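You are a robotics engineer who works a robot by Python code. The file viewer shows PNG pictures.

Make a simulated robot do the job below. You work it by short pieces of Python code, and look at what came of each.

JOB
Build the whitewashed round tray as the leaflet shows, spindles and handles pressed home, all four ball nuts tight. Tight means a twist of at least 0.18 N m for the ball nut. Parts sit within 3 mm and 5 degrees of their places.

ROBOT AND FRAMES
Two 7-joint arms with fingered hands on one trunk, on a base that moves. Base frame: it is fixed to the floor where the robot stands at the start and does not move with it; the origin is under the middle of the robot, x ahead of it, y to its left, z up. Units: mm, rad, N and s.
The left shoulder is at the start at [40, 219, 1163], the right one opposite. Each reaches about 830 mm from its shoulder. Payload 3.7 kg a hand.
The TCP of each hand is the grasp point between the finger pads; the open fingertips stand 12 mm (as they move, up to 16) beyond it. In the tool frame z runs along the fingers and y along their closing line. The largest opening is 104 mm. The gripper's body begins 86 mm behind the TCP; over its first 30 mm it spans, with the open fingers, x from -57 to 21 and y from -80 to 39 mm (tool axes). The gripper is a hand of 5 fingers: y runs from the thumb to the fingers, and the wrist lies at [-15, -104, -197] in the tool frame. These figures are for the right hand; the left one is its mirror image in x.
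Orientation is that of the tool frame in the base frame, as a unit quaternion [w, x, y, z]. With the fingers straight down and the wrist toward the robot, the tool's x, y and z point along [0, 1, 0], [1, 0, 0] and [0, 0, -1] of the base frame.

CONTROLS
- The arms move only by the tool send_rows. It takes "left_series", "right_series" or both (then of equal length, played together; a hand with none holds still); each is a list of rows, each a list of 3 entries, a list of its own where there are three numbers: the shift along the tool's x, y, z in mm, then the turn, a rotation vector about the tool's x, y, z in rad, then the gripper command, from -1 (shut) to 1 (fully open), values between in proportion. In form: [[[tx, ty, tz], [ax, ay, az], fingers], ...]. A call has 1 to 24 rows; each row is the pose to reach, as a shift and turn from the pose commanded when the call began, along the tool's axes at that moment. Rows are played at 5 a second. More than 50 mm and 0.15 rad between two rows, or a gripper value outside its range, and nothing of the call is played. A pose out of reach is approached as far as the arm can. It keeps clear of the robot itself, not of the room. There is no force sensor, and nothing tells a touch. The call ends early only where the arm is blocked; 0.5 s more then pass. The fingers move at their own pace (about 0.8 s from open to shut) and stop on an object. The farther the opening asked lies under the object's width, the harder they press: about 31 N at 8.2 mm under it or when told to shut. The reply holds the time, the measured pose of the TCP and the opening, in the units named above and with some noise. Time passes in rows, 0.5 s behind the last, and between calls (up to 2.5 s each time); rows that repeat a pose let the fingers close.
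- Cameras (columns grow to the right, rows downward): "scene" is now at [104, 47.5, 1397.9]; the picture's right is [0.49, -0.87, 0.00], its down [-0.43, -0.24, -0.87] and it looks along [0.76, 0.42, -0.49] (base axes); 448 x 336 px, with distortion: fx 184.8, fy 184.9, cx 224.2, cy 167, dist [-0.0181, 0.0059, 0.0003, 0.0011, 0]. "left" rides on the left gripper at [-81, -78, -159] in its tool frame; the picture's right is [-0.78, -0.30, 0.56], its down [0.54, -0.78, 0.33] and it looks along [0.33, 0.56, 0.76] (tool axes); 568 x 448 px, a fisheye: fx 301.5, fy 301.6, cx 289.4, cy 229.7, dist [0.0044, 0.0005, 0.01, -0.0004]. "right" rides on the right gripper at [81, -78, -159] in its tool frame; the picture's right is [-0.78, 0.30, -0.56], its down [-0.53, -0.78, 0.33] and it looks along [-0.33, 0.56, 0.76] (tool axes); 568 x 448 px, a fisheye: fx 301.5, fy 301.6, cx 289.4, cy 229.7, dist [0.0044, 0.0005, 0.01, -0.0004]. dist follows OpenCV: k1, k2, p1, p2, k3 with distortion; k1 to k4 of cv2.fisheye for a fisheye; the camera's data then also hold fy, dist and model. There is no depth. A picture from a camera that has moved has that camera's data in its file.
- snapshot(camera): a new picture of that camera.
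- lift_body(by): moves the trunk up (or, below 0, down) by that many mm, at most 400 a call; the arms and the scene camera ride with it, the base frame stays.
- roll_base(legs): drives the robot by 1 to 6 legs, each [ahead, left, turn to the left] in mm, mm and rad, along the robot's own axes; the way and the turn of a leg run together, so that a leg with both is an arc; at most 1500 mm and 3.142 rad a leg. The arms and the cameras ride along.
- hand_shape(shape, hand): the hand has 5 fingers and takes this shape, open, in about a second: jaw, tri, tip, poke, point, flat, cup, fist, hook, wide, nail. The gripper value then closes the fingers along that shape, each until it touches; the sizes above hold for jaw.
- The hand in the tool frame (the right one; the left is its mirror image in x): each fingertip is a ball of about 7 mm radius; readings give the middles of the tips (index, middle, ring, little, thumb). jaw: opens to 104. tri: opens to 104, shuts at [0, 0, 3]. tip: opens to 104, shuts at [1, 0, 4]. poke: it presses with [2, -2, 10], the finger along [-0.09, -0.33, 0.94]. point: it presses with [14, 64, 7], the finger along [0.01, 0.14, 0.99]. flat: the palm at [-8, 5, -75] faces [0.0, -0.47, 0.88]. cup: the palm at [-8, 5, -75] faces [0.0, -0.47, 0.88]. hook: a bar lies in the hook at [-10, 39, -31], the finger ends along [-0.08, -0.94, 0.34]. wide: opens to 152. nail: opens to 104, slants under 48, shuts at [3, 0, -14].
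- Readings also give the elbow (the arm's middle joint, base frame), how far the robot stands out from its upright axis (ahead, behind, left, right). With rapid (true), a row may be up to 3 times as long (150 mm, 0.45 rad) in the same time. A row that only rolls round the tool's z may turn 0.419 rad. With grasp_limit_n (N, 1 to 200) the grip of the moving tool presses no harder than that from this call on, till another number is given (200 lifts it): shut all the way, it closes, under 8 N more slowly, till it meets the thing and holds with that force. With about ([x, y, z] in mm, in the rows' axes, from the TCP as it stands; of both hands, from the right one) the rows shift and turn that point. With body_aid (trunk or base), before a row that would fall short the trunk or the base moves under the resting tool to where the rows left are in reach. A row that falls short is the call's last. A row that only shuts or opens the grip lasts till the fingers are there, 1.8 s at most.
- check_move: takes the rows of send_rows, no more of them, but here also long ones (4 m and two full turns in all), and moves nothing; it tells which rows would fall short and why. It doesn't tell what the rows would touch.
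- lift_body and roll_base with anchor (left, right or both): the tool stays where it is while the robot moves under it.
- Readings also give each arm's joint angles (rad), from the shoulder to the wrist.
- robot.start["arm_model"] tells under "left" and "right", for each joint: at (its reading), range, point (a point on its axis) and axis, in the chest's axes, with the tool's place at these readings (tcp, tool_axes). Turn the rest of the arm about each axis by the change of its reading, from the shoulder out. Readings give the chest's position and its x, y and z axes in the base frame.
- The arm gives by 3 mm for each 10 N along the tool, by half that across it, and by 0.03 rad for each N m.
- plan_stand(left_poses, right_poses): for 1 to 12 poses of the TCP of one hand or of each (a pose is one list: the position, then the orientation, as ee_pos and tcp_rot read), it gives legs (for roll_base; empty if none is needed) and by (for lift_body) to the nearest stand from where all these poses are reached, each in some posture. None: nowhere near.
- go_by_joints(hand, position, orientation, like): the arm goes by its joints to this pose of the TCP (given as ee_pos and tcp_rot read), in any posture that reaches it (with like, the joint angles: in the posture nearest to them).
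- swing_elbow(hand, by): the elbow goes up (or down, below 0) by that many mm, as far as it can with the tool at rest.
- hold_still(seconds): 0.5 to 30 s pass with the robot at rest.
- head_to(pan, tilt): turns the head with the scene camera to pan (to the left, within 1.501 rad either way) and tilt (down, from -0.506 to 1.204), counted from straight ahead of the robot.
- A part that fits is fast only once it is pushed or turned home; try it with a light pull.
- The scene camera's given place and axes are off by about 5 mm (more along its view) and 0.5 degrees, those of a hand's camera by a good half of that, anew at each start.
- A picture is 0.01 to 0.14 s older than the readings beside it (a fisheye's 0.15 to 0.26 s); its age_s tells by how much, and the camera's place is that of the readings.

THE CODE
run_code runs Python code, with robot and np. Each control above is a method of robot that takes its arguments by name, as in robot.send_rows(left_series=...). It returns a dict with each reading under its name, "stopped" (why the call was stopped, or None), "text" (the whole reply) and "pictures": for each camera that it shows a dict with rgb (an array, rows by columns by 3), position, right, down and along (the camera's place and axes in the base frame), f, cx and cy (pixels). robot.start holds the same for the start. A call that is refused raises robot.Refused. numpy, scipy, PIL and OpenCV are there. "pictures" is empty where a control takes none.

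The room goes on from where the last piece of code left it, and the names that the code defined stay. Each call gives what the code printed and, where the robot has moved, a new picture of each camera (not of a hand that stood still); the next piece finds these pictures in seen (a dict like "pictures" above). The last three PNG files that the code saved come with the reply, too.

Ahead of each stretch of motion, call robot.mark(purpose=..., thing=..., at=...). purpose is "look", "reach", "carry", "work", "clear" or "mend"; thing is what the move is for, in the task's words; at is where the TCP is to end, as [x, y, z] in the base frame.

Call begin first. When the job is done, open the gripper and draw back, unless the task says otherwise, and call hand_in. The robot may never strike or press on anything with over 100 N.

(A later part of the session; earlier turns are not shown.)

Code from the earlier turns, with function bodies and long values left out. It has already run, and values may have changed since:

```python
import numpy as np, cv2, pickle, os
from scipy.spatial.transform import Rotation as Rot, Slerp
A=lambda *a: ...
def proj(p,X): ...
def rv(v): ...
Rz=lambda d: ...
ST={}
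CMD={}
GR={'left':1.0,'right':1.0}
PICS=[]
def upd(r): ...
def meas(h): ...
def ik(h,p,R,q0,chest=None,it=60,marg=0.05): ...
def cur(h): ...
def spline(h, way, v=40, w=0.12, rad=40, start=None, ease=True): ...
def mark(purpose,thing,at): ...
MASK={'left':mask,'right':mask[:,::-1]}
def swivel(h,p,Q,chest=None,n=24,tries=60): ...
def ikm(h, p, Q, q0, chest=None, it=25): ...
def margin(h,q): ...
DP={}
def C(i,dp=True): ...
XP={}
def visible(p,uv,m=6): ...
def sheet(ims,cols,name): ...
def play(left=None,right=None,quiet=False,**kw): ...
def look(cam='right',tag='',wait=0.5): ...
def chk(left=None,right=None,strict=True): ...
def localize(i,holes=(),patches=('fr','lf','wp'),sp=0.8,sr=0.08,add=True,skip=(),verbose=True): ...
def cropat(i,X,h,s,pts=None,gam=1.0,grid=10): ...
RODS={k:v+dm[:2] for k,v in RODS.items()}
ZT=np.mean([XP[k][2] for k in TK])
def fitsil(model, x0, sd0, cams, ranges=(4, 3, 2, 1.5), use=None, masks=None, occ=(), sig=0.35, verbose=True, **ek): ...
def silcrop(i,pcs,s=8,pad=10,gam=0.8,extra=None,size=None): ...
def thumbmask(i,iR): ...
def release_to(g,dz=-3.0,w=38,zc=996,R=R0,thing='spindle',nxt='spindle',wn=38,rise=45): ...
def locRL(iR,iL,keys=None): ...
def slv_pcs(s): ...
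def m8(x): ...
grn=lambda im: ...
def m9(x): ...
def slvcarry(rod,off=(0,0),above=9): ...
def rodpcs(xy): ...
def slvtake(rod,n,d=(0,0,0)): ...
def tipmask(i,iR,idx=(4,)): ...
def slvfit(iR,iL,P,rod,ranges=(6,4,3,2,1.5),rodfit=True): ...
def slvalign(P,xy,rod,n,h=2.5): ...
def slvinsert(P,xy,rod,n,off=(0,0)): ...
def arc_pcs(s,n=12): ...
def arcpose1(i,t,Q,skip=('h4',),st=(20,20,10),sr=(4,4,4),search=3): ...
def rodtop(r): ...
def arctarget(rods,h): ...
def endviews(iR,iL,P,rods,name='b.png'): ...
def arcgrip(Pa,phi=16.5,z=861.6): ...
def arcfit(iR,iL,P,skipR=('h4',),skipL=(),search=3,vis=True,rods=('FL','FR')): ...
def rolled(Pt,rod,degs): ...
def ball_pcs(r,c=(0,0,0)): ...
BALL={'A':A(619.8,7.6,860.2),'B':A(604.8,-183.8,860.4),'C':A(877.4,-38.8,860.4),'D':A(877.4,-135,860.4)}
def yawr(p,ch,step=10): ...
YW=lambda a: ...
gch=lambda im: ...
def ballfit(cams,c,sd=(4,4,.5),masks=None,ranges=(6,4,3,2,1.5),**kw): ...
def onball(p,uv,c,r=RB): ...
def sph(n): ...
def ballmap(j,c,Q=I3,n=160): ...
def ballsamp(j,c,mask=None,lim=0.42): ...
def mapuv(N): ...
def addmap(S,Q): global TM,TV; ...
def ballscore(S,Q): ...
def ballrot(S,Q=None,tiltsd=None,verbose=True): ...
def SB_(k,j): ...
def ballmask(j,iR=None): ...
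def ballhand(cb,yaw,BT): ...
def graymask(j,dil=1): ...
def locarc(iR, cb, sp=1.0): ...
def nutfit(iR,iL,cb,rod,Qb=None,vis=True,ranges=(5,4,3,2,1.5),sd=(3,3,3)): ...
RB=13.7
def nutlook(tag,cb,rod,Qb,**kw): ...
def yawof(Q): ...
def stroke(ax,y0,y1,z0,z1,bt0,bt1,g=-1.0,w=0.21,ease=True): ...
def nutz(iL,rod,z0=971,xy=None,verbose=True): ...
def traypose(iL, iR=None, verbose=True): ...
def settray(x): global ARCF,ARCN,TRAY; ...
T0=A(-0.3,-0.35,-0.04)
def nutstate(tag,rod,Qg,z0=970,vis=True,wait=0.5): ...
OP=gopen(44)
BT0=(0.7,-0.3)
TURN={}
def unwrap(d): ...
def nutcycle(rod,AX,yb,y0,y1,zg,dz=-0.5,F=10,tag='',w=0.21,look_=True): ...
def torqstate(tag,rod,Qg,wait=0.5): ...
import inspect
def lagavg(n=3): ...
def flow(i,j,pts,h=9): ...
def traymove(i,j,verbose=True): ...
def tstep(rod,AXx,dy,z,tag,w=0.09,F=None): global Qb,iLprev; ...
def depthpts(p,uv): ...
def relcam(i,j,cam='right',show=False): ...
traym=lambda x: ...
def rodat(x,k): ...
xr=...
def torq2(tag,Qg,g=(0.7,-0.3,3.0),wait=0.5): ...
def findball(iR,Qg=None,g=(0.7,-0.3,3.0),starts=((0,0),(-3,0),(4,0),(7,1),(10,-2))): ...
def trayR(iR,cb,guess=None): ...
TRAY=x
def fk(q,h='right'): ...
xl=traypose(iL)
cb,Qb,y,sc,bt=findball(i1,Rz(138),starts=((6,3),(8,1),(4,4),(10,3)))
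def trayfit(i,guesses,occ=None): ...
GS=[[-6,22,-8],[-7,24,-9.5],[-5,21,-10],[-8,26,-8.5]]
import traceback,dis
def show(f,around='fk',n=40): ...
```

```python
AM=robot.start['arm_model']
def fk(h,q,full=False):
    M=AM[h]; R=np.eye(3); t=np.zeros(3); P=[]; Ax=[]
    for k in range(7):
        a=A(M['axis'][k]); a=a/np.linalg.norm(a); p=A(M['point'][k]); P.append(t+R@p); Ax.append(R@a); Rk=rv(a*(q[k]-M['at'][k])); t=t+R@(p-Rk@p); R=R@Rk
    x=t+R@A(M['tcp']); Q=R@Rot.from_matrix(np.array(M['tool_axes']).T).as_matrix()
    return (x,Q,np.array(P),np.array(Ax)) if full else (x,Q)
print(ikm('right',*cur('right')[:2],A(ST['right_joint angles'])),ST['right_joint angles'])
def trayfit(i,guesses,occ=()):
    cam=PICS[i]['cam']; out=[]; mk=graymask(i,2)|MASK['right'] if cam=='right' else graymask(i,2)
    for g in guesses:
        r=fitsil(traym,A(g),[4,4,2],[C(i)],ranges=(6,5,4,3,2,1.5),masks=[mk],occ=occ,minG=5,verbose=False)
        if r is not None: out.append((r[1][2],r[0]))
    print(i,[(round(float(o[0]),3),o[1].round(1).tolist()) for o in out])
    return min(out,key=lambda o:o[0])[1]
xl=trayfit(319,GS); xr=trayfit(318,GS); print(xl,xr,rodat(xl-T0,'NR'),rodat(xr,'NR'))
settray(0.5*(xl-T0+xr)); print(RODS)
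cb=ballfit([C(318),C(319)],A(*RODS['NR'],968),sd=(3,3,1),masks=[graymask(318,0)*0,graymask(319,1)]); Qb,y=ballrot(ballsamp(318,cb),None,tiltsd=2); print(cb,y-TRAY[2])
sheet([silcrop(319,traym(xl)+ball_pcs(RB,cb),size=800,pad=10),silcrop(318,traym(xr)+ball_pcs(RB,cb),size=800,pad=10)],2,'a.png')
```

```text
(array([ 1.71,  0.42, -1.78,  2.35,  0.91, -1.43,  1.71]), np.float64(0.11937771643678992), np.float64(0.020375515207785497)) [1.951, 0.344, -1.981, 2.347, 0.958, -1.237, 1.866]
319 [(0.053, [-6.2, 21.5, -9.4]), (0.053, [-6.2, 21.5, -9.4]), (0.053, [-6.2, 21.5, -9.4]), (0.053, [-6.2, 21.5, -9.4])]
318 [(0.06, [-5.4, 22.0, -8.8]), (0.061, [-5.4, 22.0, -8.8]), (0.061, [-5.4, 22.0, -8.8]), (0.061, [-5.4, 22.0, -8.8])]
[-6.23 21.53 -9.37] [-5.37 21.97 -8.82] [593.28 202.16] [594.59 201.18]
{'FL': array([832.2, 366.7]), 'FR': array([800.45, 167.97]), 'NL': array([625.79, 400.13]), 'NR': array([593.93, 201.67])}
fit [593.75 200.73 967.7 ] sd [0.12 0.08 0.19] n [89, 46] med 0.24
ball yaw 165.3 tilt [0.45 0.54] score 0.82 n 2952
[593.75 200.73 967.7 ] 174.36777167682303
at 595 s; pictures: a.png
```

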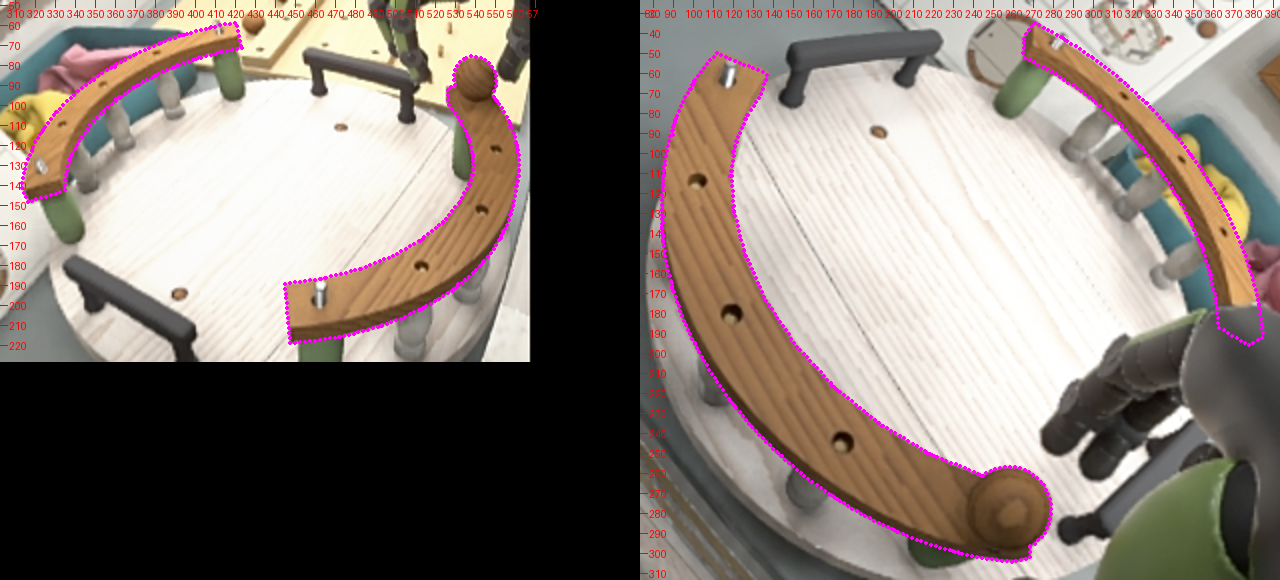

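```python
c=cur('left'); print(c[0],c[1],yawof(c[1]),ST['left_joint angles'])
TC=A(718.6+TRAY[0],262+TRAY[1]); print(TC)
for yw in (-60,-75,-90,-105):
    P=A(TC[0]+3,TC[1]+28,ZT-12); r=ikm('left',P,YW(yw),A(ST['left_joint angles'])); print(yw,r[0],r[1:],margin('left',r[0]))
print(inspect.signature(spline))
Ql=YW(-80); P=A(TC[0]+3,TC[1]+28,ZT-12)
way=[(A(P[0]-5,P[1]+15,1005),Ql,1.0),(P+A(0,0,15),Ql,1.0)]
pl=spline('left',way,v=35); print(np.array([p[0] for p in pl]).round(0).tolist()); print(chk(left=pl+[(P-A(0,0,12),Ql,1.0)]))
```

```text
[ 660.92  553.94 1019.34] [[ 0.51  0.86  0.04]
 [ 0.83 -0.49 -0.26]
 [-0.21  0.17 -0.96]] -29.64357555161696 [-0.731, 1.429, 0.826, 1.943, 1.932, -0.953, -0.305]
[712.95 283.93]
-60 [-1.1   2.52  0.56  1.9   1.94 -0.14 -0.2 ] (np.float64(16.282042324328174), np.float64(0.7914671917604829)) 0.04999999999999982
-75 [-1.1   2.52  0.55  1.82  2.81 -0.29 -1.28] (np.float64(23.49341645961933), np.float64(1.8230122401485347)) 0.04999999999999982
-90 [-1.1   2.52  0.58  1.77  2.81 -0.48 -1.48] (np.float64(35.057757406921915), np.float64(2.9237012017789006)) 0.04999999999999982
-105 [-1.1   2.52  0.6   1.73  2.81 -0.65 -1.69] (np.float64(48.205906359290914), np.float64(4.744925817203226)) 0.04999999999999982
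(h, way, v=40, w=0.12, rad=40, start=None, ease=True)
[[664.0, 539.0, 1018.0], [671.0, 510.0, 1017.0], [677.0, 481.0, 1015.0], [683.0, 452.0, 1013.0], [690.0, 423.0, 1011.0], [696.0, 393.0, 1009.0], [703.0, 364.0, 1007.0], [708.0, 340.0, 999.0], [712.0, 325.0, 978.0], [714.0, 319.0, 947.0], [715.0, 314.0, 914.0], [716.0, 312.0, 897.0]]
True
at 595 s; pictures: scene
```

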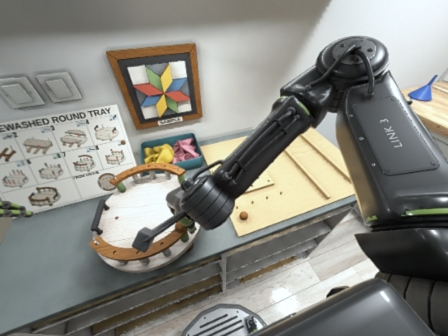

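```python
Ql=YW(-85); PL=A(TC[0]+3,TC[1]+28,ZT-12)
mark('reach','round tray',PL+A(0,0,12))
r=robot.hand_shape(shape='fist',hand='left'); upd(r); print(ST['left_fingertips'],ST['left_shape'])
pl=spline('left',[(A(PL[0]-5,PL[1]+15,1005),Ql,1.0),(PL+A(0,0,12),Ql,1.0)],v=35)
AX=A(593.8,200.8); c=cur('right'); b=(c[1].T@(A(*AX,0)-c[0]*A(1,1,0)))[:2]; n=len(pl); pr=[]
for k in range(n):
    s=(k+1)/n; s=s*s*(3-2*s); sb=min(1,(k+1)/4); Q=YW(18+(75-18)*s); bb=b*(1-sb)+A(BT0)*sb; pr.append((A(*AX,c[0][2]+(971-c[0][2])*s)-Q@A(*bb,0),Q,OP))
chk(left=pl,right=pr); play(left=pl,right=pr)
iR=look('right','B anchor'); iL=look('left','fist above',0); print(ST['left_joint angles'],ST['left_elbow'])
```

```text
[[-6.7, -5.7, -56.4], [10.6, -7.2, -55.1], [25.1, -10.0, -59.1], [37.6, -10.2, -61.8], [-21.0, 22.4, -19.8]] fist
pic 320 right B anchor
pic 321 left fist above
[0.784, 0.614, -0.717, 1.682, 1.403, -1.431, -0.747] [255.1, 721.1, 1007.4]
at 601 s; pictures: scene, right, left
```

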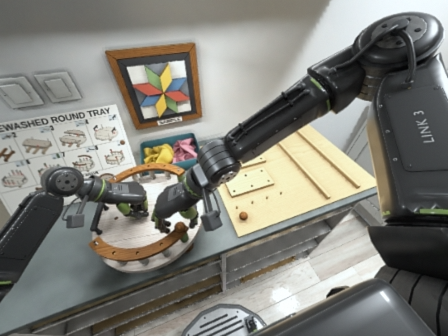

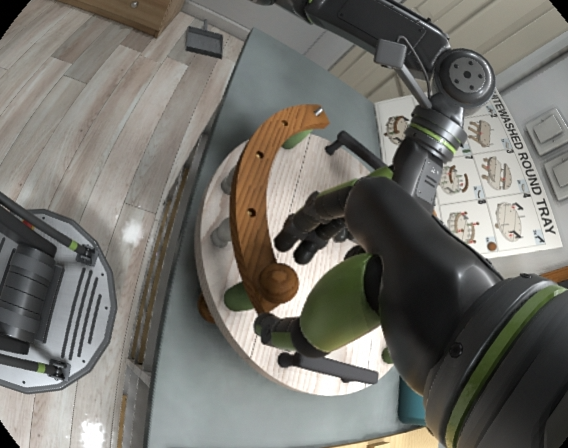

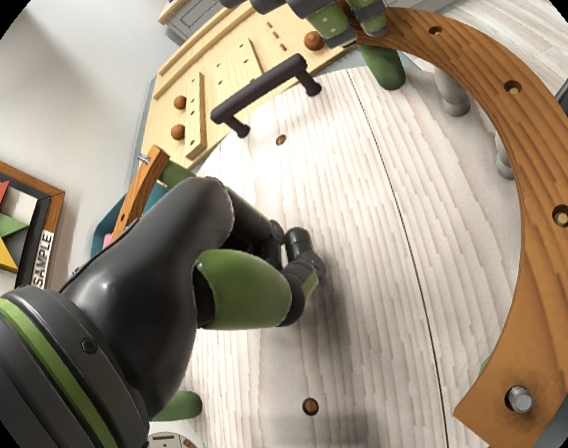

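```python
mark('work','round tray',PL-A(0,0,12))
play(left=[(PL+A(0,0,z),Ql,1.0) for z in (5,-2,-7,-12)]); print(meas('left')[0]-CMD['left'][0],ST['left_fingertips'])
iL=look('left','fist down',0.5); print(meas('left')[0]-CMD['left'][0],ST['left_fingertips'])
localize(iR,[],patches=('lf','wp'),add=False); cb,Qb,y,sc,bt=findball(iR,Rz(165),g=(0.7,-0.3,3.0)); print(cb,bt,y,sc)
```

```text
[-0.1   1.45  9.32] [[-6.0, -6.6, -58.2], [10.0, -6.3, -57.6], [25.3, -10.3, -63.1], [37.2, -10.3, -66.1], [-19.9, 19.9, -23.4]]
pic 322 left fist down
[-0.1   1.45  9.32] [[-6.4, -4.4, -58.0], [10.0, -6.3, -57.6], [25.3, -10.3, -63.1], [37.2, -10.3, -66.1], [-19.9, 19.9, -23.4]]
loc 320 18 med 0.06 max 0.12 [ 0.05  0.1   0.64  0.06 -0.11  0.01] []
[593.86 201.22 968.87] [ 1.11 -1.02  3.27] 165.1378801861753 0.8350233395251347
at 603 s; pictures: scene, left
```

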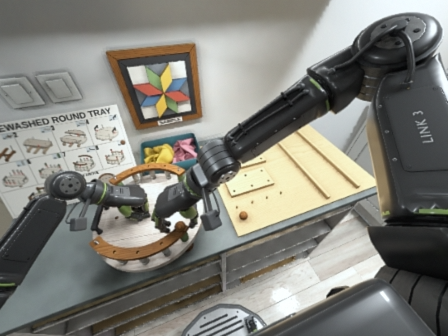

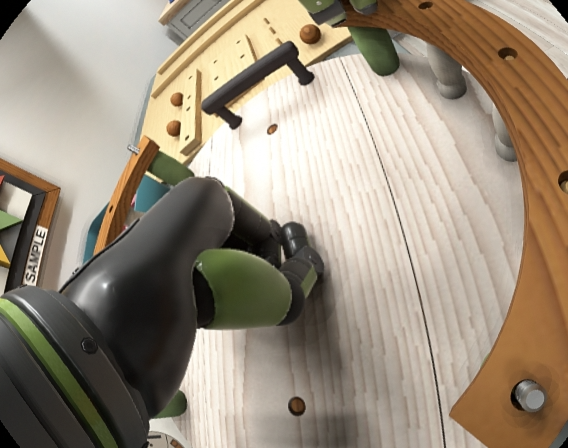

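```python
def tq(tag,Qg,wait=0.5,vis=True):
    iR=look('right',tag,wait); localize(iR,[],patches=('lf','wp'),add=False,verbose=False); d=DP.get(iR,np.zeros(6)); t,Q=PICS[iR]['tcp']
    cb,Qb,y,sc,bt=findball(iR,Qg,g=(0.7,-0.3,2.4)); x=trayR(iR,cb)
    lag=np.degrees(Rot.from_matrix(Q@CMD['right'][1].T).as_rotvec())
    print(tag,'cmd %.1f'%yawof(CMD['right'][1]),'lag',lag,'camrot',d[3:],'perr',t-CMD['right'][0],'\n   nut yaw %.1f rel %.1f score %.2f'%(y,y-x[2],sc),'tray',x,'cb',cb,'in tool',bt,PICS[iR]['tips'][[0,1,4]].tolist(),'left z err %.1f'%(meas('left')[0]-CMD['left'][0])[2])
    if vis: silcrop(iR,ball_pcs(RB,cb),size=600,pad=40,gam=0.7).save('a.png')
    return iR,Qb,y-x[2],cb
AX=A(593.6,201.2); zt=969.4; Q=YW(75); p=A(*AX,zt)-Q@A(*BT0,0)
mark('work','ball nut',p); play(right=[(p,Q,OP-0.1),(p,Q,-1.0)],grasp_limit_n=200,quiet=True); print(np.array(ST['right_fingertips'])[[0,1,4]].tolist())
play(right=stroke(AX,75,30,zt,zt,BT0,BT0,w=0.15,ease=False),quiet=True)
i1,Qb,y,cb=tq('45 deg',Rz(138))
```

```text
[[9.4, 16.5, 3.4], [-9.0, 14.5, 4.1], [0.5, -24.3, 3.3]]
pic 323 right 45 deg
45 deg cmd 30.0 lag [-0.14 -0.34 -0.01] camrot [-0.04  0.03  0.06] perr [ 0.42 -2.79 -0.8 ] 
   nut yaw 144.3 rel 153.4 score 0.78 tray [-5.07 22.29 -9.11] cb [594.94 201.34 965.94] in tool [2.34 1.39 2.03] [[6.6, 15.6, 4.4], [-9.8, 10.5, 2.9], [-2.4, -18.1, 1.8]] left z err 12.7
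at 607 s; pictures: scene, right, left, a.png
```

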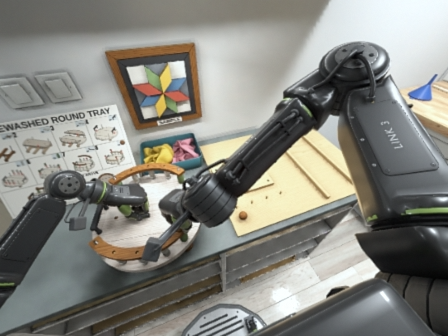

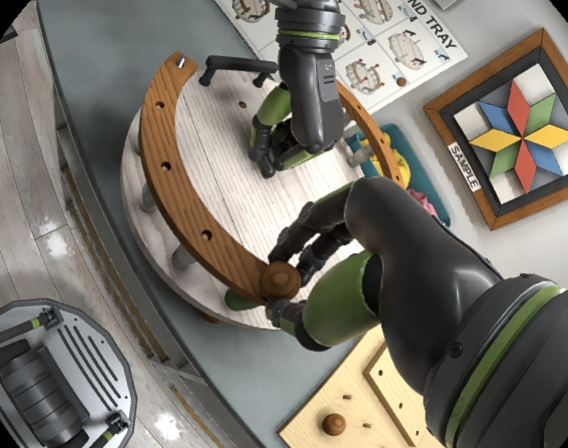

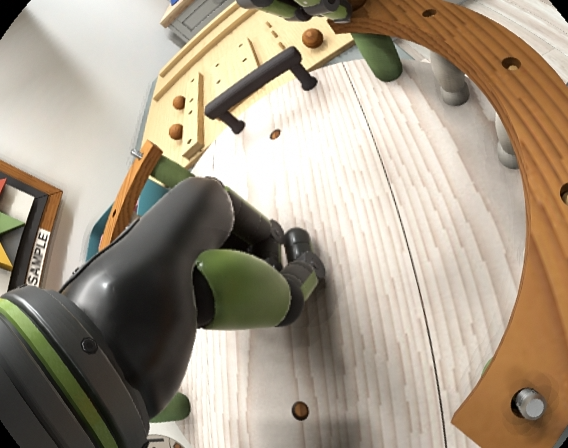

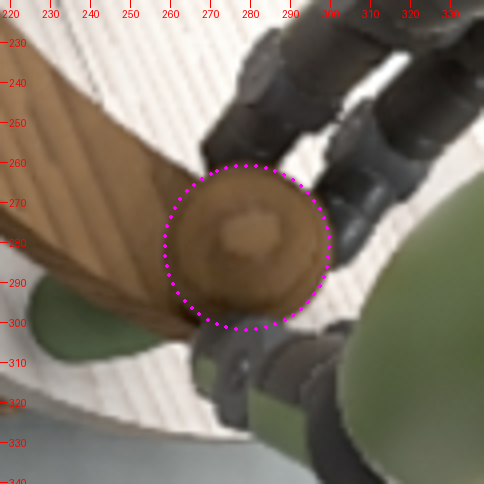

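```python
play(right=stroke(AX,30,10,zt,zt,BT0,BT0,w=0.06,ease=False),quiet=True)
i2,Qb,y,cb=tq('65 deg',Rz(140))
```

```text
pic 324 right 65 deg
65 deg cmd 10.0 lag [-0.1  -0.23  0.08] camrot [0.01 0.   0.02] perr [-1.17 -3.64 -1.2 ] 
   nut yaw 131.3 rel 140.5 score 0.78 tray [-5.26 21.95 -9.25] cb [595.11 199.94 966.12] in tool [2.44 2.66 2.06] [[0.7, 16.2, 3.0], [-11.3, 8.8, 1.8], [-1.6, -17.4, 1.8]] left z err 11.6
at 609 s; pictures: scene, right, a.png
```

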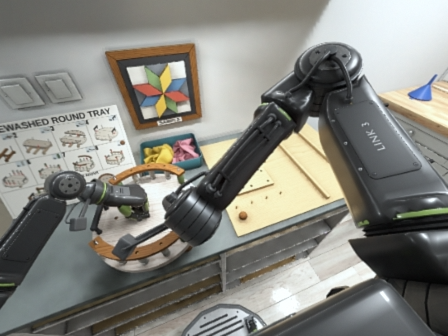

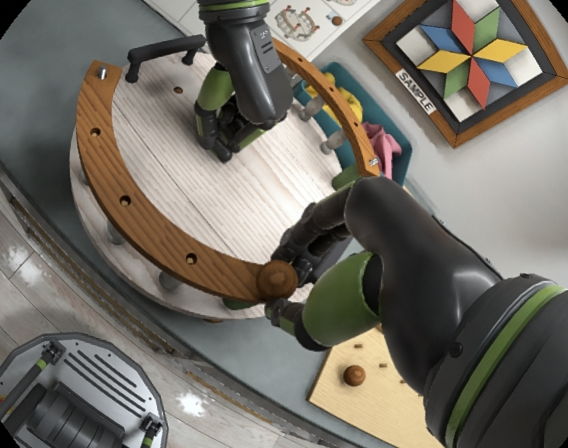

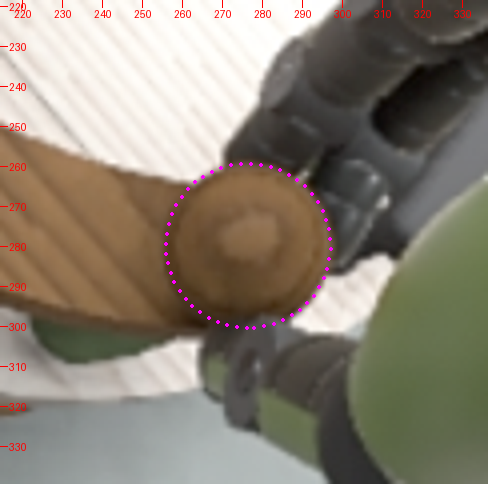

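```python
i0=look('right','loaded',0)
c=cur('right'); play(right=[(c[0],c[1],OP)],quiet=True)
i1=look('right','released',0.5); relcam(i0,i1); lagavg(1); print(meas('right')[0]-CMD['right'][0])
localize(i1,[],patches=('lf','wp'),add=False); cb,Qb,y,sc,bt=findball(i1,Rz(131),g=(0.7,-0.3,2.0)); x=trayR(i1,cb); print(cb,'tool',bt,'yaw %.1f rel %.1f score %.2f'%(y,y-x[2],sc),'tray',x,rodat(x,'NR'))
sheet([cropat(i0,cb,(50,45),7,gam=0.6),cropat(i1,cb,(50,45),7,gam=0.6)],2,'a.png')
```

```text
pic 325 right loaded
pic 326 right released
rel 325 326 n 143 med 0.20 shift [-0.42  4.55  0.82] rot deg [0.139, 0.18, 0.153] sd [0.008, 0.007, 0.011] -> twist -0.09 Nm
lag [ 0.07 -0.09  0.18] sd [0. 0. 0.] J [1.913, 0.239, -1.927, 2.318, 1.007, -1.379, 2.019] tips [[9.2, 29.1, 4.4], [-9.0, 29.0, 3.3], [-0.9, -30.7, 3.3]]
[0.34 0.28 0.3 ]
loc 326 12 med 0.36 max 1.42 [ 0.02 -0.05 -0.14 -0.    0.01  0.  ] []
[593.6  200.55 967.8 ] tool [-0.11 -0.81  1.76] yaw 123.5 rel 132.7 score 0.81 tray [-5.24 21.85 -9.22] [594.13 201.89]
at 612 s; pictures: scene, right, a.png
```

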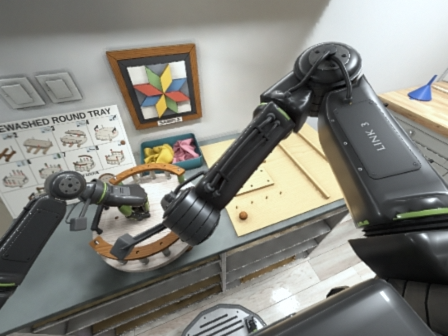

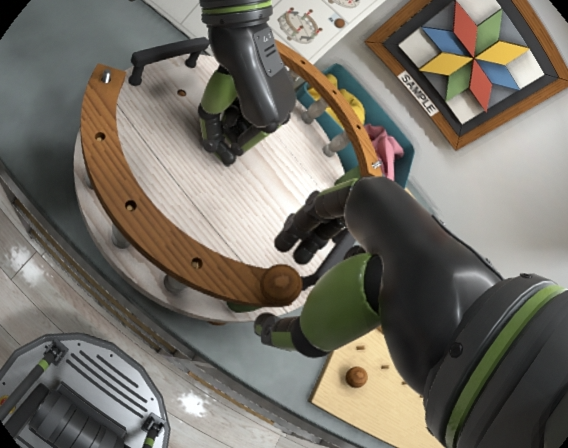

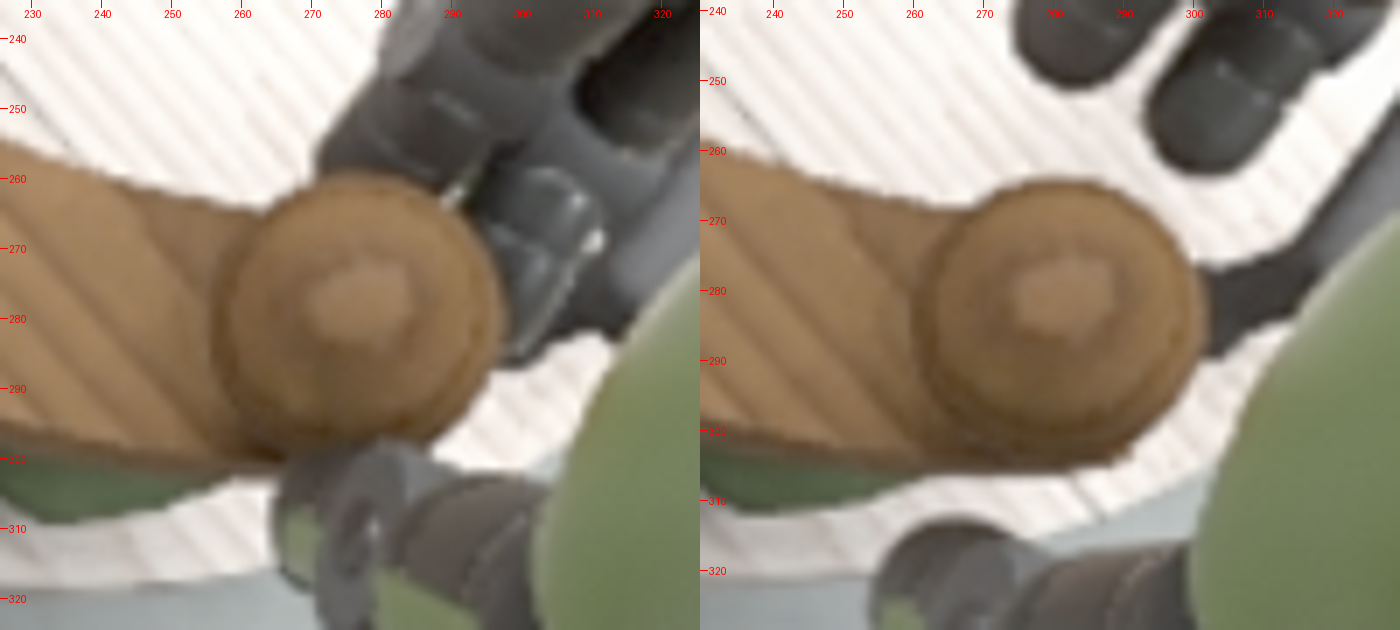

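```python
print(PICS[324]['q'],PICS[326]['q'])
mark('reach','ball nut',A(*AX,970))
r=robot.hand_shape(shape='tip',hand='right'); upd(r); GR['right']=1.0; c=cur('right'); CMD['right']=(CMD['right'][0],CMD['right'][1])+tuple(CMD['right'][2:]); print(c[2],ST['right_fingertips'])
AX=A(593.7,200.8); BT1=(0.5,-0.5); zt=970.0
b=(c[1].T@(A(*AX,0)-c[0]*A(1,1,0)))[:2]
play(right=stroke(AX,10,55,c[0][2],zt,b,BT1,g=OP,w=0.14))
i1=look('right','tip open'); localize(i1,[],patches=('lf','wp'),add=False); cb,Qb,y,sc,bt=findball(i1,Rz(123),g=(0.5,-0.5,2.0)); x=trayR(i1,cb); print(cb,'tool',bt,'yaw %.1f rel %.1f score %.2f'%(y,y-x[2],sc),'tray',x,ST['right_fingertips'])
silcrop(i1,ball_pcs(RB,cb),size=600,pad=40,gam=0.7).save('a.png')
```

```text
[ 1.91  0.24 -1.93  2.33  1.   -1.38  2.02] [ 1.91  0.24 -1.93  2.32  1.01 -1.38  2.02]
1.0 [[1.2, 57.8, 1.8], [-8.9, -2.9, -44.1], [-25.0, -6.5, -55.5], [-35.8, -7.7, -62.3], [0.5, -59.0, 2.0]]
pic 327 right tip open
loc 327 24 med 0.07 max 1.38 [-0.04  1.5  -0.08 -0.02 -0.03  0.08] []
[593.83 201.24 967.89] tool [ 0.47 -2.9   2.03] yaw 122.7 rel 131.6 score 0.86 tray [-4.76 22.46 -8.87] [[0.1, 29.3, 3.6], [-8.9, -4.2, -46.7], [-25.0, -7.4, -55.1], [-37.0, -8.3, -61.3], [0.7, -29.9, 2.3]]
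at 615 s; pictures: scene, right, a.png
```

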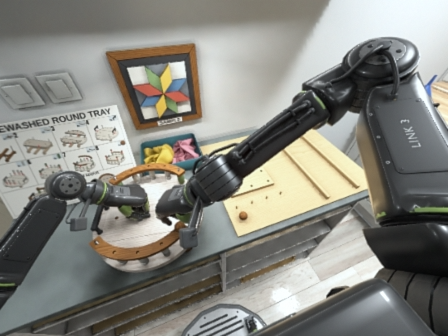

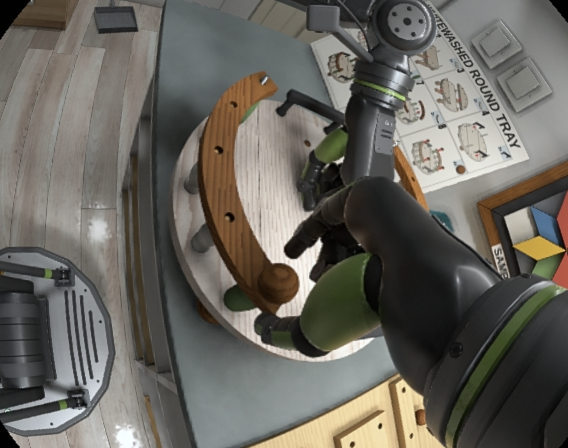

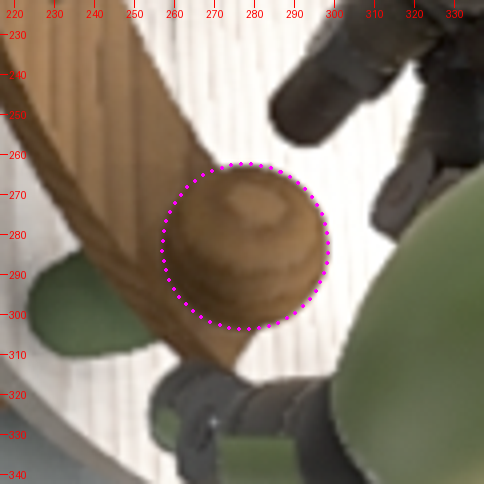

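```python
c=cur('right'); mark('work','ball nut',c[0]); play(right=[(c[0],c[1],-1.0)],grasp_limit_n=200,quiet=True)
i2=look('right','tip closed',0); relcam(i1,i2); print(np.array(ST['right_fingertips'])[[0,4]].tolist(),ST['right_opening'])
play(right=stroke(AX,55,37,zt,zt,BT1,BT1,w=0.08,ease=False),quiet=True)
i3,Qb,y,cb=tq('tip 18',Rz(120),wait=0)
sheet([cropat(i2,cb,(50,45),7,gam=0.6),cropat(i3,cb,(50,45),7,gam=0.6)],2,'a.png')
```

```text
pic 328 right tip closed
rel 327 328 n 235 med 0.30 shift [ 0.16 -0.53 -0.86] rot deg [0.075, 0.118, -0.095] sd [0.008, 0.008, 0.011] -> twist 0.06 Nm
[[4.1, 14.4, 4.5], [-3.9, -20.0, 1.9]] 22.9
pic 329 right tip 18
no features
tip 18 cmd 37.0 lag [ 0.09 -0.07  0.42] camrot [0. 0. 0.] perr [-1.34  2.35 -1.3 ] 
   nut yaw 102.9 rel 114.8 score 0.79 tray [  0.13  17.09 -11.89] cb [596.62 200.65 966.55] in tool [-4.08  1.36  2.15] [[0.8, 14.2, 3.7], [-8.5, -2.5, -58.9], [-2.5, -16.5, 1.8]] left z err 12.5
at 618 s; pictures: scene, right, a.png
```

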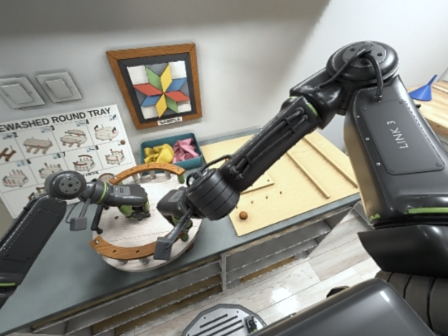

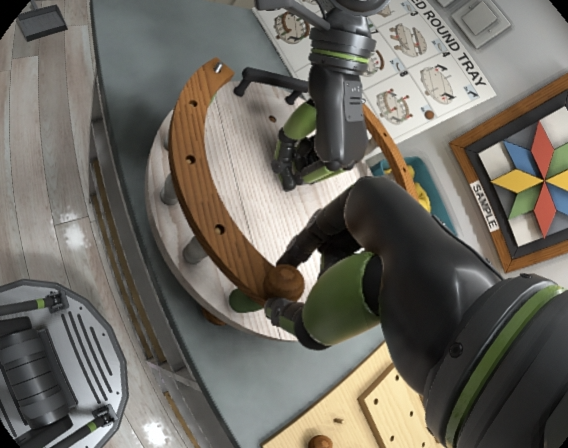

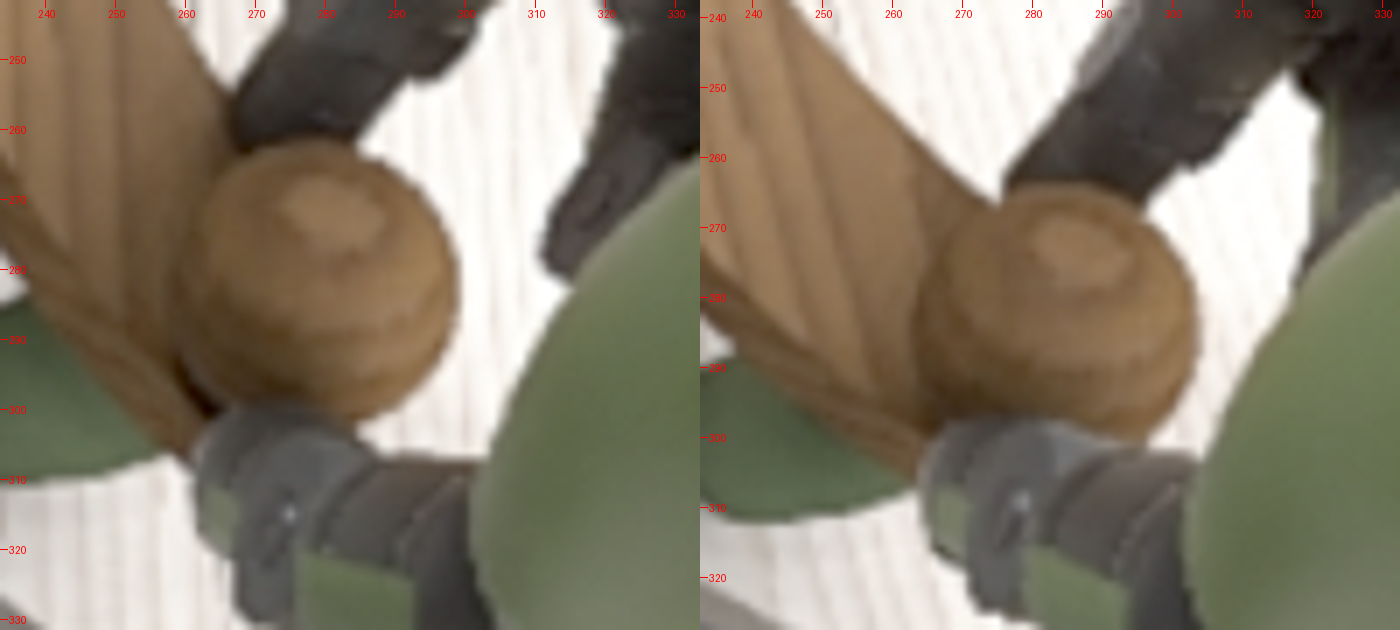

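```python
i4,Qb,y,cb=tq('tip 18 rest',Rz(105),wait=0.5); relcam(i3,i4)
```

```text
pic 330 right tip 18 rest
tip 18 rest cmd 37.0 lag [ 0.09 -0.07  0.57] camrot [-0.13  0.02  0.04] perr [-1.44  2.39 -1.3 ] 
   nut yaw 103.0 rel 112.1 score 0.79 tray [-4.05 22.27 -9.18] cb [596.29 200.98 966.01] in tool [-4.32  1.14  2.11] [[1.1, 14.2, 3.5], [-8.5, -2.5, -58.9], [-2.5, -16.5, 1.8]] left z err 12.5
rel 329 330 n 214 med 0.27 shift [-0.54  0.57 -0.29] rot deg [-0.019, -0.336, -2.38] sd [0.009, 0.008, 0.012] -> twist 1.38 Nm
at 618 s; pictures: scene, a.png
```

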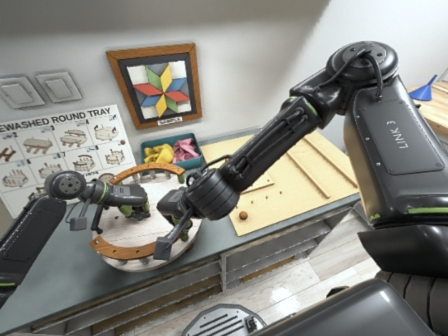

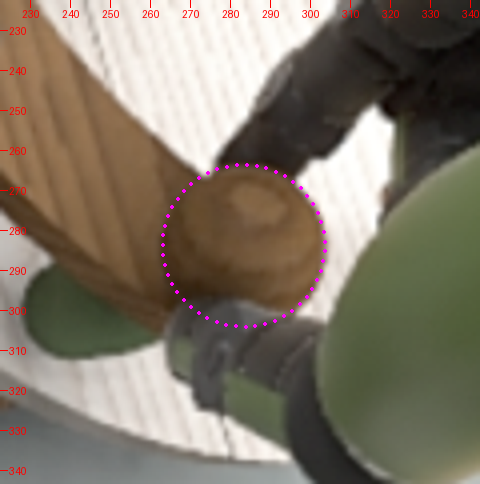

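```python
def release_measure(i0,bt,h='right'):
    c=cur(h); play(**{h:[(c[0],c[1],OP)]},quiet=True)
    i1=look(h,'released',0.5); x=relcam(i0,i1,h); Q=c[1]; Fw=-x[:3]*A(1/.15,1/.15,1/.3); r=Q@A(bt)
    Mz=np.cross(r,Fw)[2]/1000; T=-np.radians(x[5])/0.03-Mz
    print('force on hand',Fw,'its moment %.3f'%Mz,'=> twist on nut %.2f Nm'%T); return i1,T
i5,T=release_measure(i4,(-4.3,1.1,2.1)); lagavg(1)
localize(i5,[],patches=('lf','wp'),add=False); cb,Qb,y,sc,bt=findball(i5,Rz(103),g=(0.5,-0.5,2.0)); x=trayR(i5,cb); print(cb,'tool',bt,'yaw %.1f rel %.1f score %.2f'%(y,y-x[2],sc),'tray',x)
```

```text
pic 331 right released
rel 330 331 n 204 med 0.15 shift [ 1.76 -1.53  1.38] rot deg [0.011, -0.024, -0.474] sd [0.008, 0.006, 0.011] -> twist 0.28 Nm
force on hand [-11.75  10.17  -4.59] its moment 0.003 => twist on nut 0.27 Nm
lag [-0.05 -0.25 -0.05] sd [0. 0. 0.] J [1.943, 0.408, -1.99, 2.339, 0.922, -1.014, 1.545] tips [[0.1, 29.8, 4.0], [-9.0, -4.6, -46.9], [0.3, -29.7, 3.5]]
loc 331 21 med 0.15 max 1.33 [-0.33 -0.41 -0.01 -0.09 -0.02 -0.05] []
[594.16 200.89 968.74] tool [2.07 1.16 2.25] yaw 102.1 rel 110.8 score 0.87 tray [-4.03 22.2  -8.71]
at 620 s; pictures: scene, right
```

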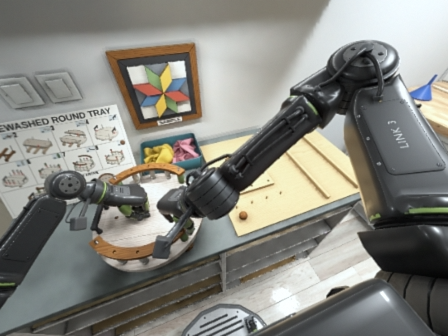

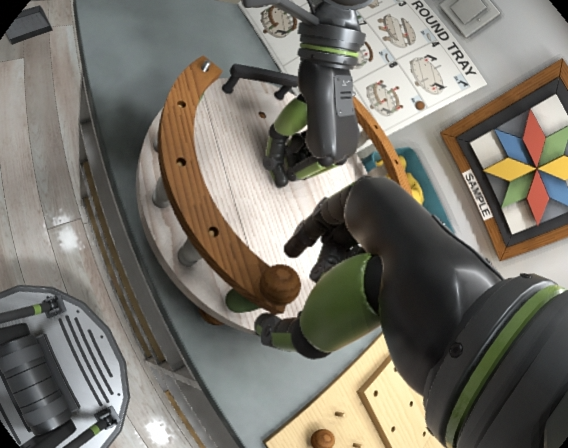

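```python
for j in (324,326,330,331):
    p=PICS[j]; t,Q=fk('right',p['q']); cp,cR=p['chest']; print(j,p['q'].round(3).tolist(),cp+cR@t,'%.2f'%yawof(cR@Q),p['tcp'][0],'%.2f'%yawof(p['tcp'][1]))
c=cur('right'); mark('work','ball nut',c[0]); play(right=[(c[0],c[1],-1.0)],grasp_limit_n=200,quiet=True); print(np.array(ST['right_fingertips'])[[0,4]].tolist(),ST['right_opening'])
play(right=stroke(AX,37,12,zt,zt,BT1,BT1,w=0.08,ease=False),quiet=True)
i6,Qb,y,cb=tq('tip 43',Rz(85),wait=0.5)
```

```text
324 [1.913, 0.243, -1.932, 2.325, 1.002, -1.382, 2.023] [592.62 194.97 970.5 ] 10.17 [592.85 196.92 968.2 ] 10.08
326 [1.913, 0.239, -1.927, 2.318, 1.007, -1.379, 2.019] [592.92 198.89 972.06] 10.27 [594.35 200.84 969.7 ] 10.18
330 [1.937, 0.408, -1.991, 2.34, 0.915, -1.007, 1.543] [591.39 200.83 970.14] 37.50 [592.97 203.09 968.7 ] 37.57
331 [1.943, 0.408, -1.99, 2.339, 0.922, -1.014, 1.545] [593.29 199.15 971.24] 36.97 [594.81 198.96 971.  ] 36.95
[[0.7, 15.7, 3.9], [-0.2, -20.9, 2.6]] 20.2
pic 332 right tip 43
tip 43 cmd 12.0 lag [0.09 0.07 0.28] camrot [ 0.01 -0.05  0.  ] perr [ 0.32  1.94 -1.  ] 
   nut yaw 101.2 rel 110.4 score 0.80 tray [-4.14 20.91 -9.27] cb [594.91 199.73 967.52] in tool [-2.88 -0.11  2.19] [[1.0, 15.4, 2.7], [-8.3, -1.7, -58.8], [-5.6, -20.4, 2.0]] left z err 11.6
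at 625 s; pictures: scene, right, a.png
```

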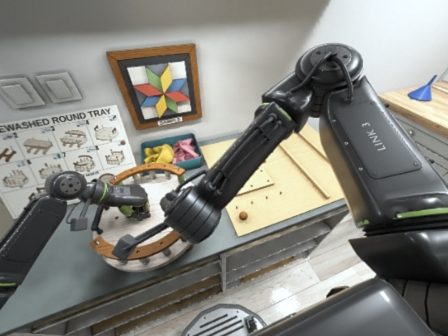

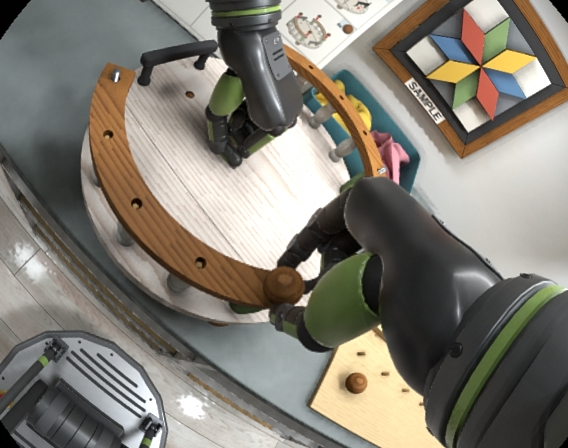

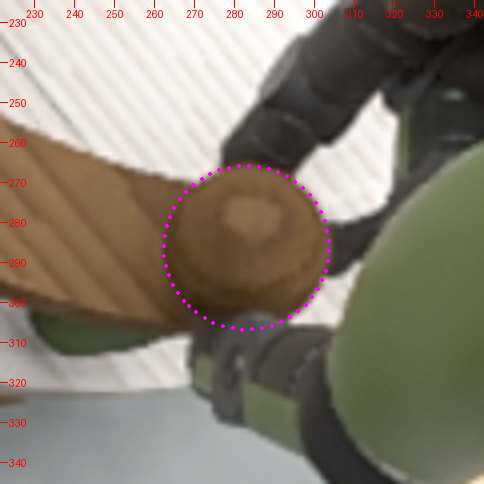

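```python
play(right=stroke(AX,12,-2,zt,zt,BT1,BT1,w=0.08,ease=False),quiet=True)
i7,Qb,y,cb=tq('tip 57',Rz(98),wait=0.5)
```

```text
pic 333 right tip 57
tip 57 cmd -2.0 lag [-0.22  0.13 -0.04] camrot [ 0.03 -0.02 -0.04] perr [ 0.54 -3.22 -1.1 ] 
   nut yaw 85.5 rel 95.5 score 0.82 tray [ -4.33  22.   -10.03] cb [594.88 200.47 967.06] in tool [ 3.81 -0.07  2.1 ] [[0.3, 15.2, 3.3], [-8.3, -1.7, -58.8], [1.0, -20.1, 2.6]] left z err 12.3
at 627 s; pictures: scene, right, a.png
```

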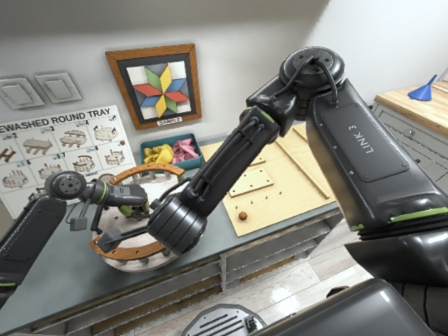

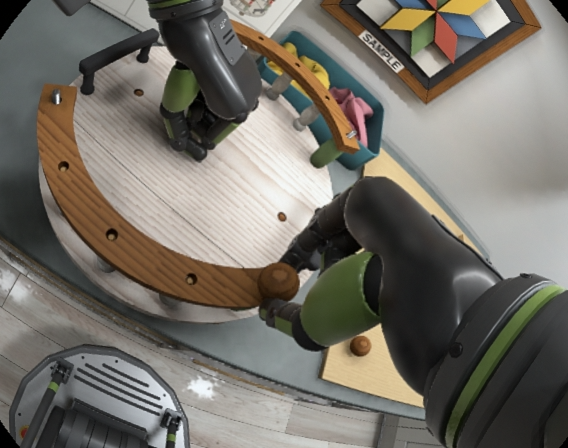

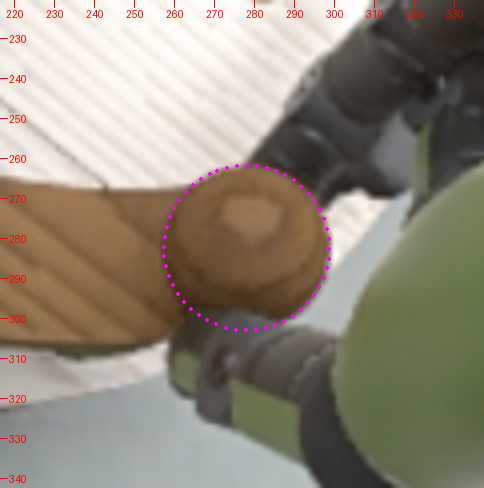

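```python
i7b=look('right','loaded',0); relcam(i7,i7b)
i8,T=release_measure(i7b,(3.8,0,2.1)); lagavg(1)
localize(i8,[],patches=('lf','wp'),add=False); cb,Qb,y,sc,bt=findball(i8,Rz(85),g=(0.5,-0.5,2.0)); x=trayR(i8,cb); print(cb,'tool',bt,'yaw %.1f rel %.1f score %.2f'%(y,y-x[2],sc),'tray',x)
```

```text
pic 334 right loaded
rel 333 334 n 133 med 0.12 shift [-0.07  0.01 -0.06] rot deg [0.001, -0.01, -0.0] sd [0.006, 0.008, 0.008] -> twist 0.00 Nm
pic 335 right released
rel 334 335 n 135 med 0.19 shift [-0.16  3.47  1.32] rot deg [0.175, -0.061, -0.273] sd [0.008, 0.008, 0.011] -> twist 0.16 Nm
force on hand [  1.07 -23.14  -4.4 ] its moment -0.007 => twist on nut 0.17 Nm
lag [ 0.1   0.06 -0.2 ] sd [0. 0. 0.] J [1.89, 0.161, -1.892, 2.269, 1.096, -1.525, 2.203] tips [[-0.9, 29.4, 4.0], [-7.3, -4.6, -48.4], [0.0, -30.3, 2.6]]
loc 335 5 med 0.37 max 1.60 [ 0.63  0.89  0.02  0.08 -0.01  0.13] []
[593.25 200.33 967.89] tool [-2.05 -1.87  1.83] yaw 85.6 rel 95.0 score 0.84 tray [-5.55 21.22 -9.37]
at 629 s; pictures: scene, right
```

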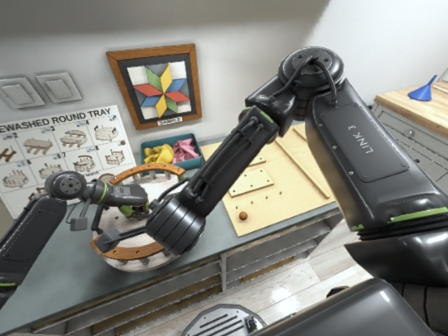

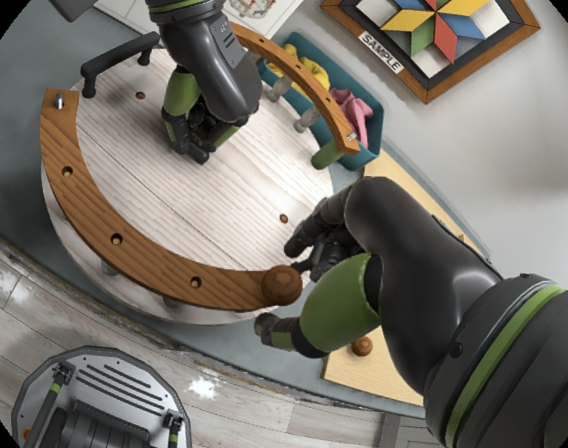

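```python
settray(A(-5.2,21.8,-9.15)); print(RODS); TURN['NR']=-1565
def camat(h,P,Q):
    i=321 if h=='left' else 331; p=dict(C(i)); t,Q0=PICS[i]['tcp']; d=DP.get(i,np.zeros(6)); R=Q@Q0.T
    p['position']=P+R@(p['position']-t-d[:3])
    for k in ('right','down','along'): p[k]=R@p[k]
    return p
dm=cv2.distanceTransform((MASK['left']==0).astype(np.uint8),cv2.DIST_L2,3)
out=[]
for U in (640,680,720):
  for V in (400,440,480):
    for z in (1000,1030):
      for yw in (-85,-70,-55):
        P=A(U,V,z); p=camat('left',P,YW(yw)); X=A(*RODS['FR'],975); u=proj(p,X)
        if not visible(p,u,30): continue
        nw=sum(1 for k in XP if k[:2] in('wp','lf') and visible(p,proj(p,XP[k]),10) and dm[int(proj(p,XP[k])[1]),int(proj(p,XP[k])[0])]>8)
        out.append((round(float(np.linalg.norm(p['position']-X))),U,V,z,yw,u.round().tolist(),round(float(dm[int(u[1]),int(u[0])])),nw))
for o in sorted(out):
    if o[6]>25: print(o)
```

```text
{'FL': array([832.76, 366.42]), 'FR': array([800.75, 167.73]), 'NL': array([626.39, 400.12]), 'NR': array([594.28, 201.7 ])}
(360, 720, 400, 1000, -55, [290.0, 78.0], 118, 27)
(375, 720, 400, 1000, -70, [247.0, 109.0], 72, 25)
(376, 720, 400, 1030, -55, [304.0, 95.0], 109, 27)
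(382, 680, 400, 1000, -55, [264.0, 88.0], 99, 28)
(387, 720, 400, 1000, -85, [211.0, 145.0], 29, 21)
(389, 720, 440, 1000, -55, [297.0, 57.0], 142, 30)
(391, 720, 400, 1030, -70, [262.0, 123.0], 65, 24)
(396, 680, 400, 1000, -70, [223.0, 123.0], 51, 23)
(397, 680, 400, 1030, -55, [278.0, 102.0], 90, 27)
(404, 720, 440, 1030, -55, [310.0, 73.0], 132, 28)
(405, 720, 440, 1000, -70, [249.0, 89.0], 92, 26)
(407, 640, 400, 1000, -55, [241.0, 97.0], 81, 27)
(409, 680, 440, 1000, -55, [271.0, 66.0], 122, 30)
(410, 680, 400, 1030, -70, [239.0, 135.0], 43, 23)
(418, 720, 440, 1000, -85, [210.0, 127.0], 47, 22)
(419, 640, 400, 1000, -70, [202.0, 136.0], 37, 22)
(419, 720, 480, 1000, -55, [303.0, 38.0], 162, 31)
(420, 720, 440, 1030, -70, [264.0, 102.0], 84, 25)
(421, 640, 400, 1030, -55, [255.0, 110.0], 75, 27)
(424, 680, 440, 1030, -55, [285.0, 81.0], 114, 30)
(425, 680, 440, 1000, -70, [227.0, 103.0], 70, 25)
(432, 720, 440, 1030, -85, [225.0, 138.0], 35, 24)
(433, 640, 400, 1030, -70, [218.0, 147.0], 28, 23)
(433, 640, 440, 1000, -55, [249.0, 76.0], 104, 30)
(433, 720, 480, 1030, -55, [314.0, 54.0], 152, 31)
(436, 680, 440, 1000, -85, [190.0, 144.0], 30, 22)
(437, 720, 480, 1000, -70, [252.0, 71.0], 109, 30)
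(438, 680, 440, 1030, -70, [241.0, 115.0], 64, 26)
(438, 680, 480, 1000, -55, [278.0, 48.0], 143, 32)
(446, 640, 440, 1030, -55, [262.0, 89.0], 97, 29)
(447, 640, 440, 1000, -70, [207.0, 116.0], 57, 25)
(451, 720, 480, 1000, -85, [209.0, 111.0], 61, 23)
(451, 720, 480, 1030, -70, [265.0, 84.0], 102, 28)
(452, 680, 480, 1030, -55, [290.0, 62.0], 135, 31)
(455, 680, 480, 1000, -70, [230.0, 85.0], 89, 29)
(460, 640, 440, 1030, -70, [221.0, 127.0], 47, 25)
(460, 640, 480, 1000, -55, [256.0, 57.0], 125, 32)
(464, 720, 480, 1030, -85, [223.0, 122.0], 51, 24)
(468, 680, 480, 1000, -85, [190.0, 128.0], 46, 22)
(468, 680, 480, 1030, -70, [244.0, 97.0], 82, 28)
(473, 640, 480, 1030, -55, [269.0, 70.0], 117, 30)
(476, 640, 480, 1000, -70, [211.0, 98.0], 74, 28)
(480, 680, 480, 1030, -85, [204.0, 138.0], 36, 24)
(486, 640, 480, 1000, -85, [173.0, 144.0], 38, 20)
(488, 640, 480, 1030, -70, [224.0, 109.0], 64, 27)
at 629 s; pictures: none, as the robot has not moved
```

```python
D=A(BALL['D']); BT=A(0.7,-0.3,3.6); pD,QD=ballhand(D,-80,BT)
mark('reach','ball nut',pD+A(0,0,30))
r=robot.hand_shape(shape='tri',hand='right'); upd(r); GR['right']=1.0
c=cur('right')
pr=spline('right',[(c[0]+A(4,-4,38),YW(-5),0.7),(A(720,50,1005),YW(-40),0.2),(pD+A(-12,12,75),YW(-77),OP),(pD+A(0,0,30),QD,OP)],v=42,w=0.12)
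WL=A(720,420,1002); pl=spline('left',[(PL+A(0,8,75),YW(-83),1.0),(WL,YW(-70),1.0)],v=22)
n=max(len(pr),len(pl)); pl=pl+[pl[-1]]*(n-len(pl)); print(len(pr),len(pl)); print(np.array([p[0] for p in pr]).round(0).tolist()); print(np.array([p[0] for p in pl]).round(0).tolist())
chk(left=pl,right=pr); play(left=pl,right=pr)
iR=look('right','D hover'); iL=look('left','watch FR',0); print(ST['right_joint angles'])
```

```text
14 14
[[597.0, 198.0, 990.0], [613.0, 179.0, 1005.0], [635.0, 152.0, 1007.0], [659.0, 124.0, 1007.0], [682.0, 96.0, 1006.0], [706.0, 67.0, 1005.0], [730.0, 38.0, 999.0], [755.0, 8.0, 989.0], [780.0, -22.0, 977.0], [806.0, -53.0, 966.0], [831.0, -83.0, 954.0], [854.0, -111.0, 939.0], [872.0, -131.0, 913.0], [877.0, -136.0, 894.0]]
[[716.0, 313.0, 881.0], [716.0, 315.0, 903.0], [716.0, 318.0, 924.0], [716.0, 325.0, 943.0], [717.0, 336.0, 958.0], [717.0, 351.0, 970.0], [718.0, 370.0, 980.0], [719.0, 390.0, 989.0], [720.0, 410.0, 998.0], [720.0, 420.0, 1002.0], [720.0, 420.0, 1002.0], [720.0, 420.0, 1002.0], [720.0, 420.0, 1002.0], [720.0, 420.0, 1002.0]]
pic 336 right D hover
pic 337 left watch FR
[1.613, 0.422, -2.051, 0.958, 1.262, -1.456, 2.011]
at 634 s; pictures: scene, right, left
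```

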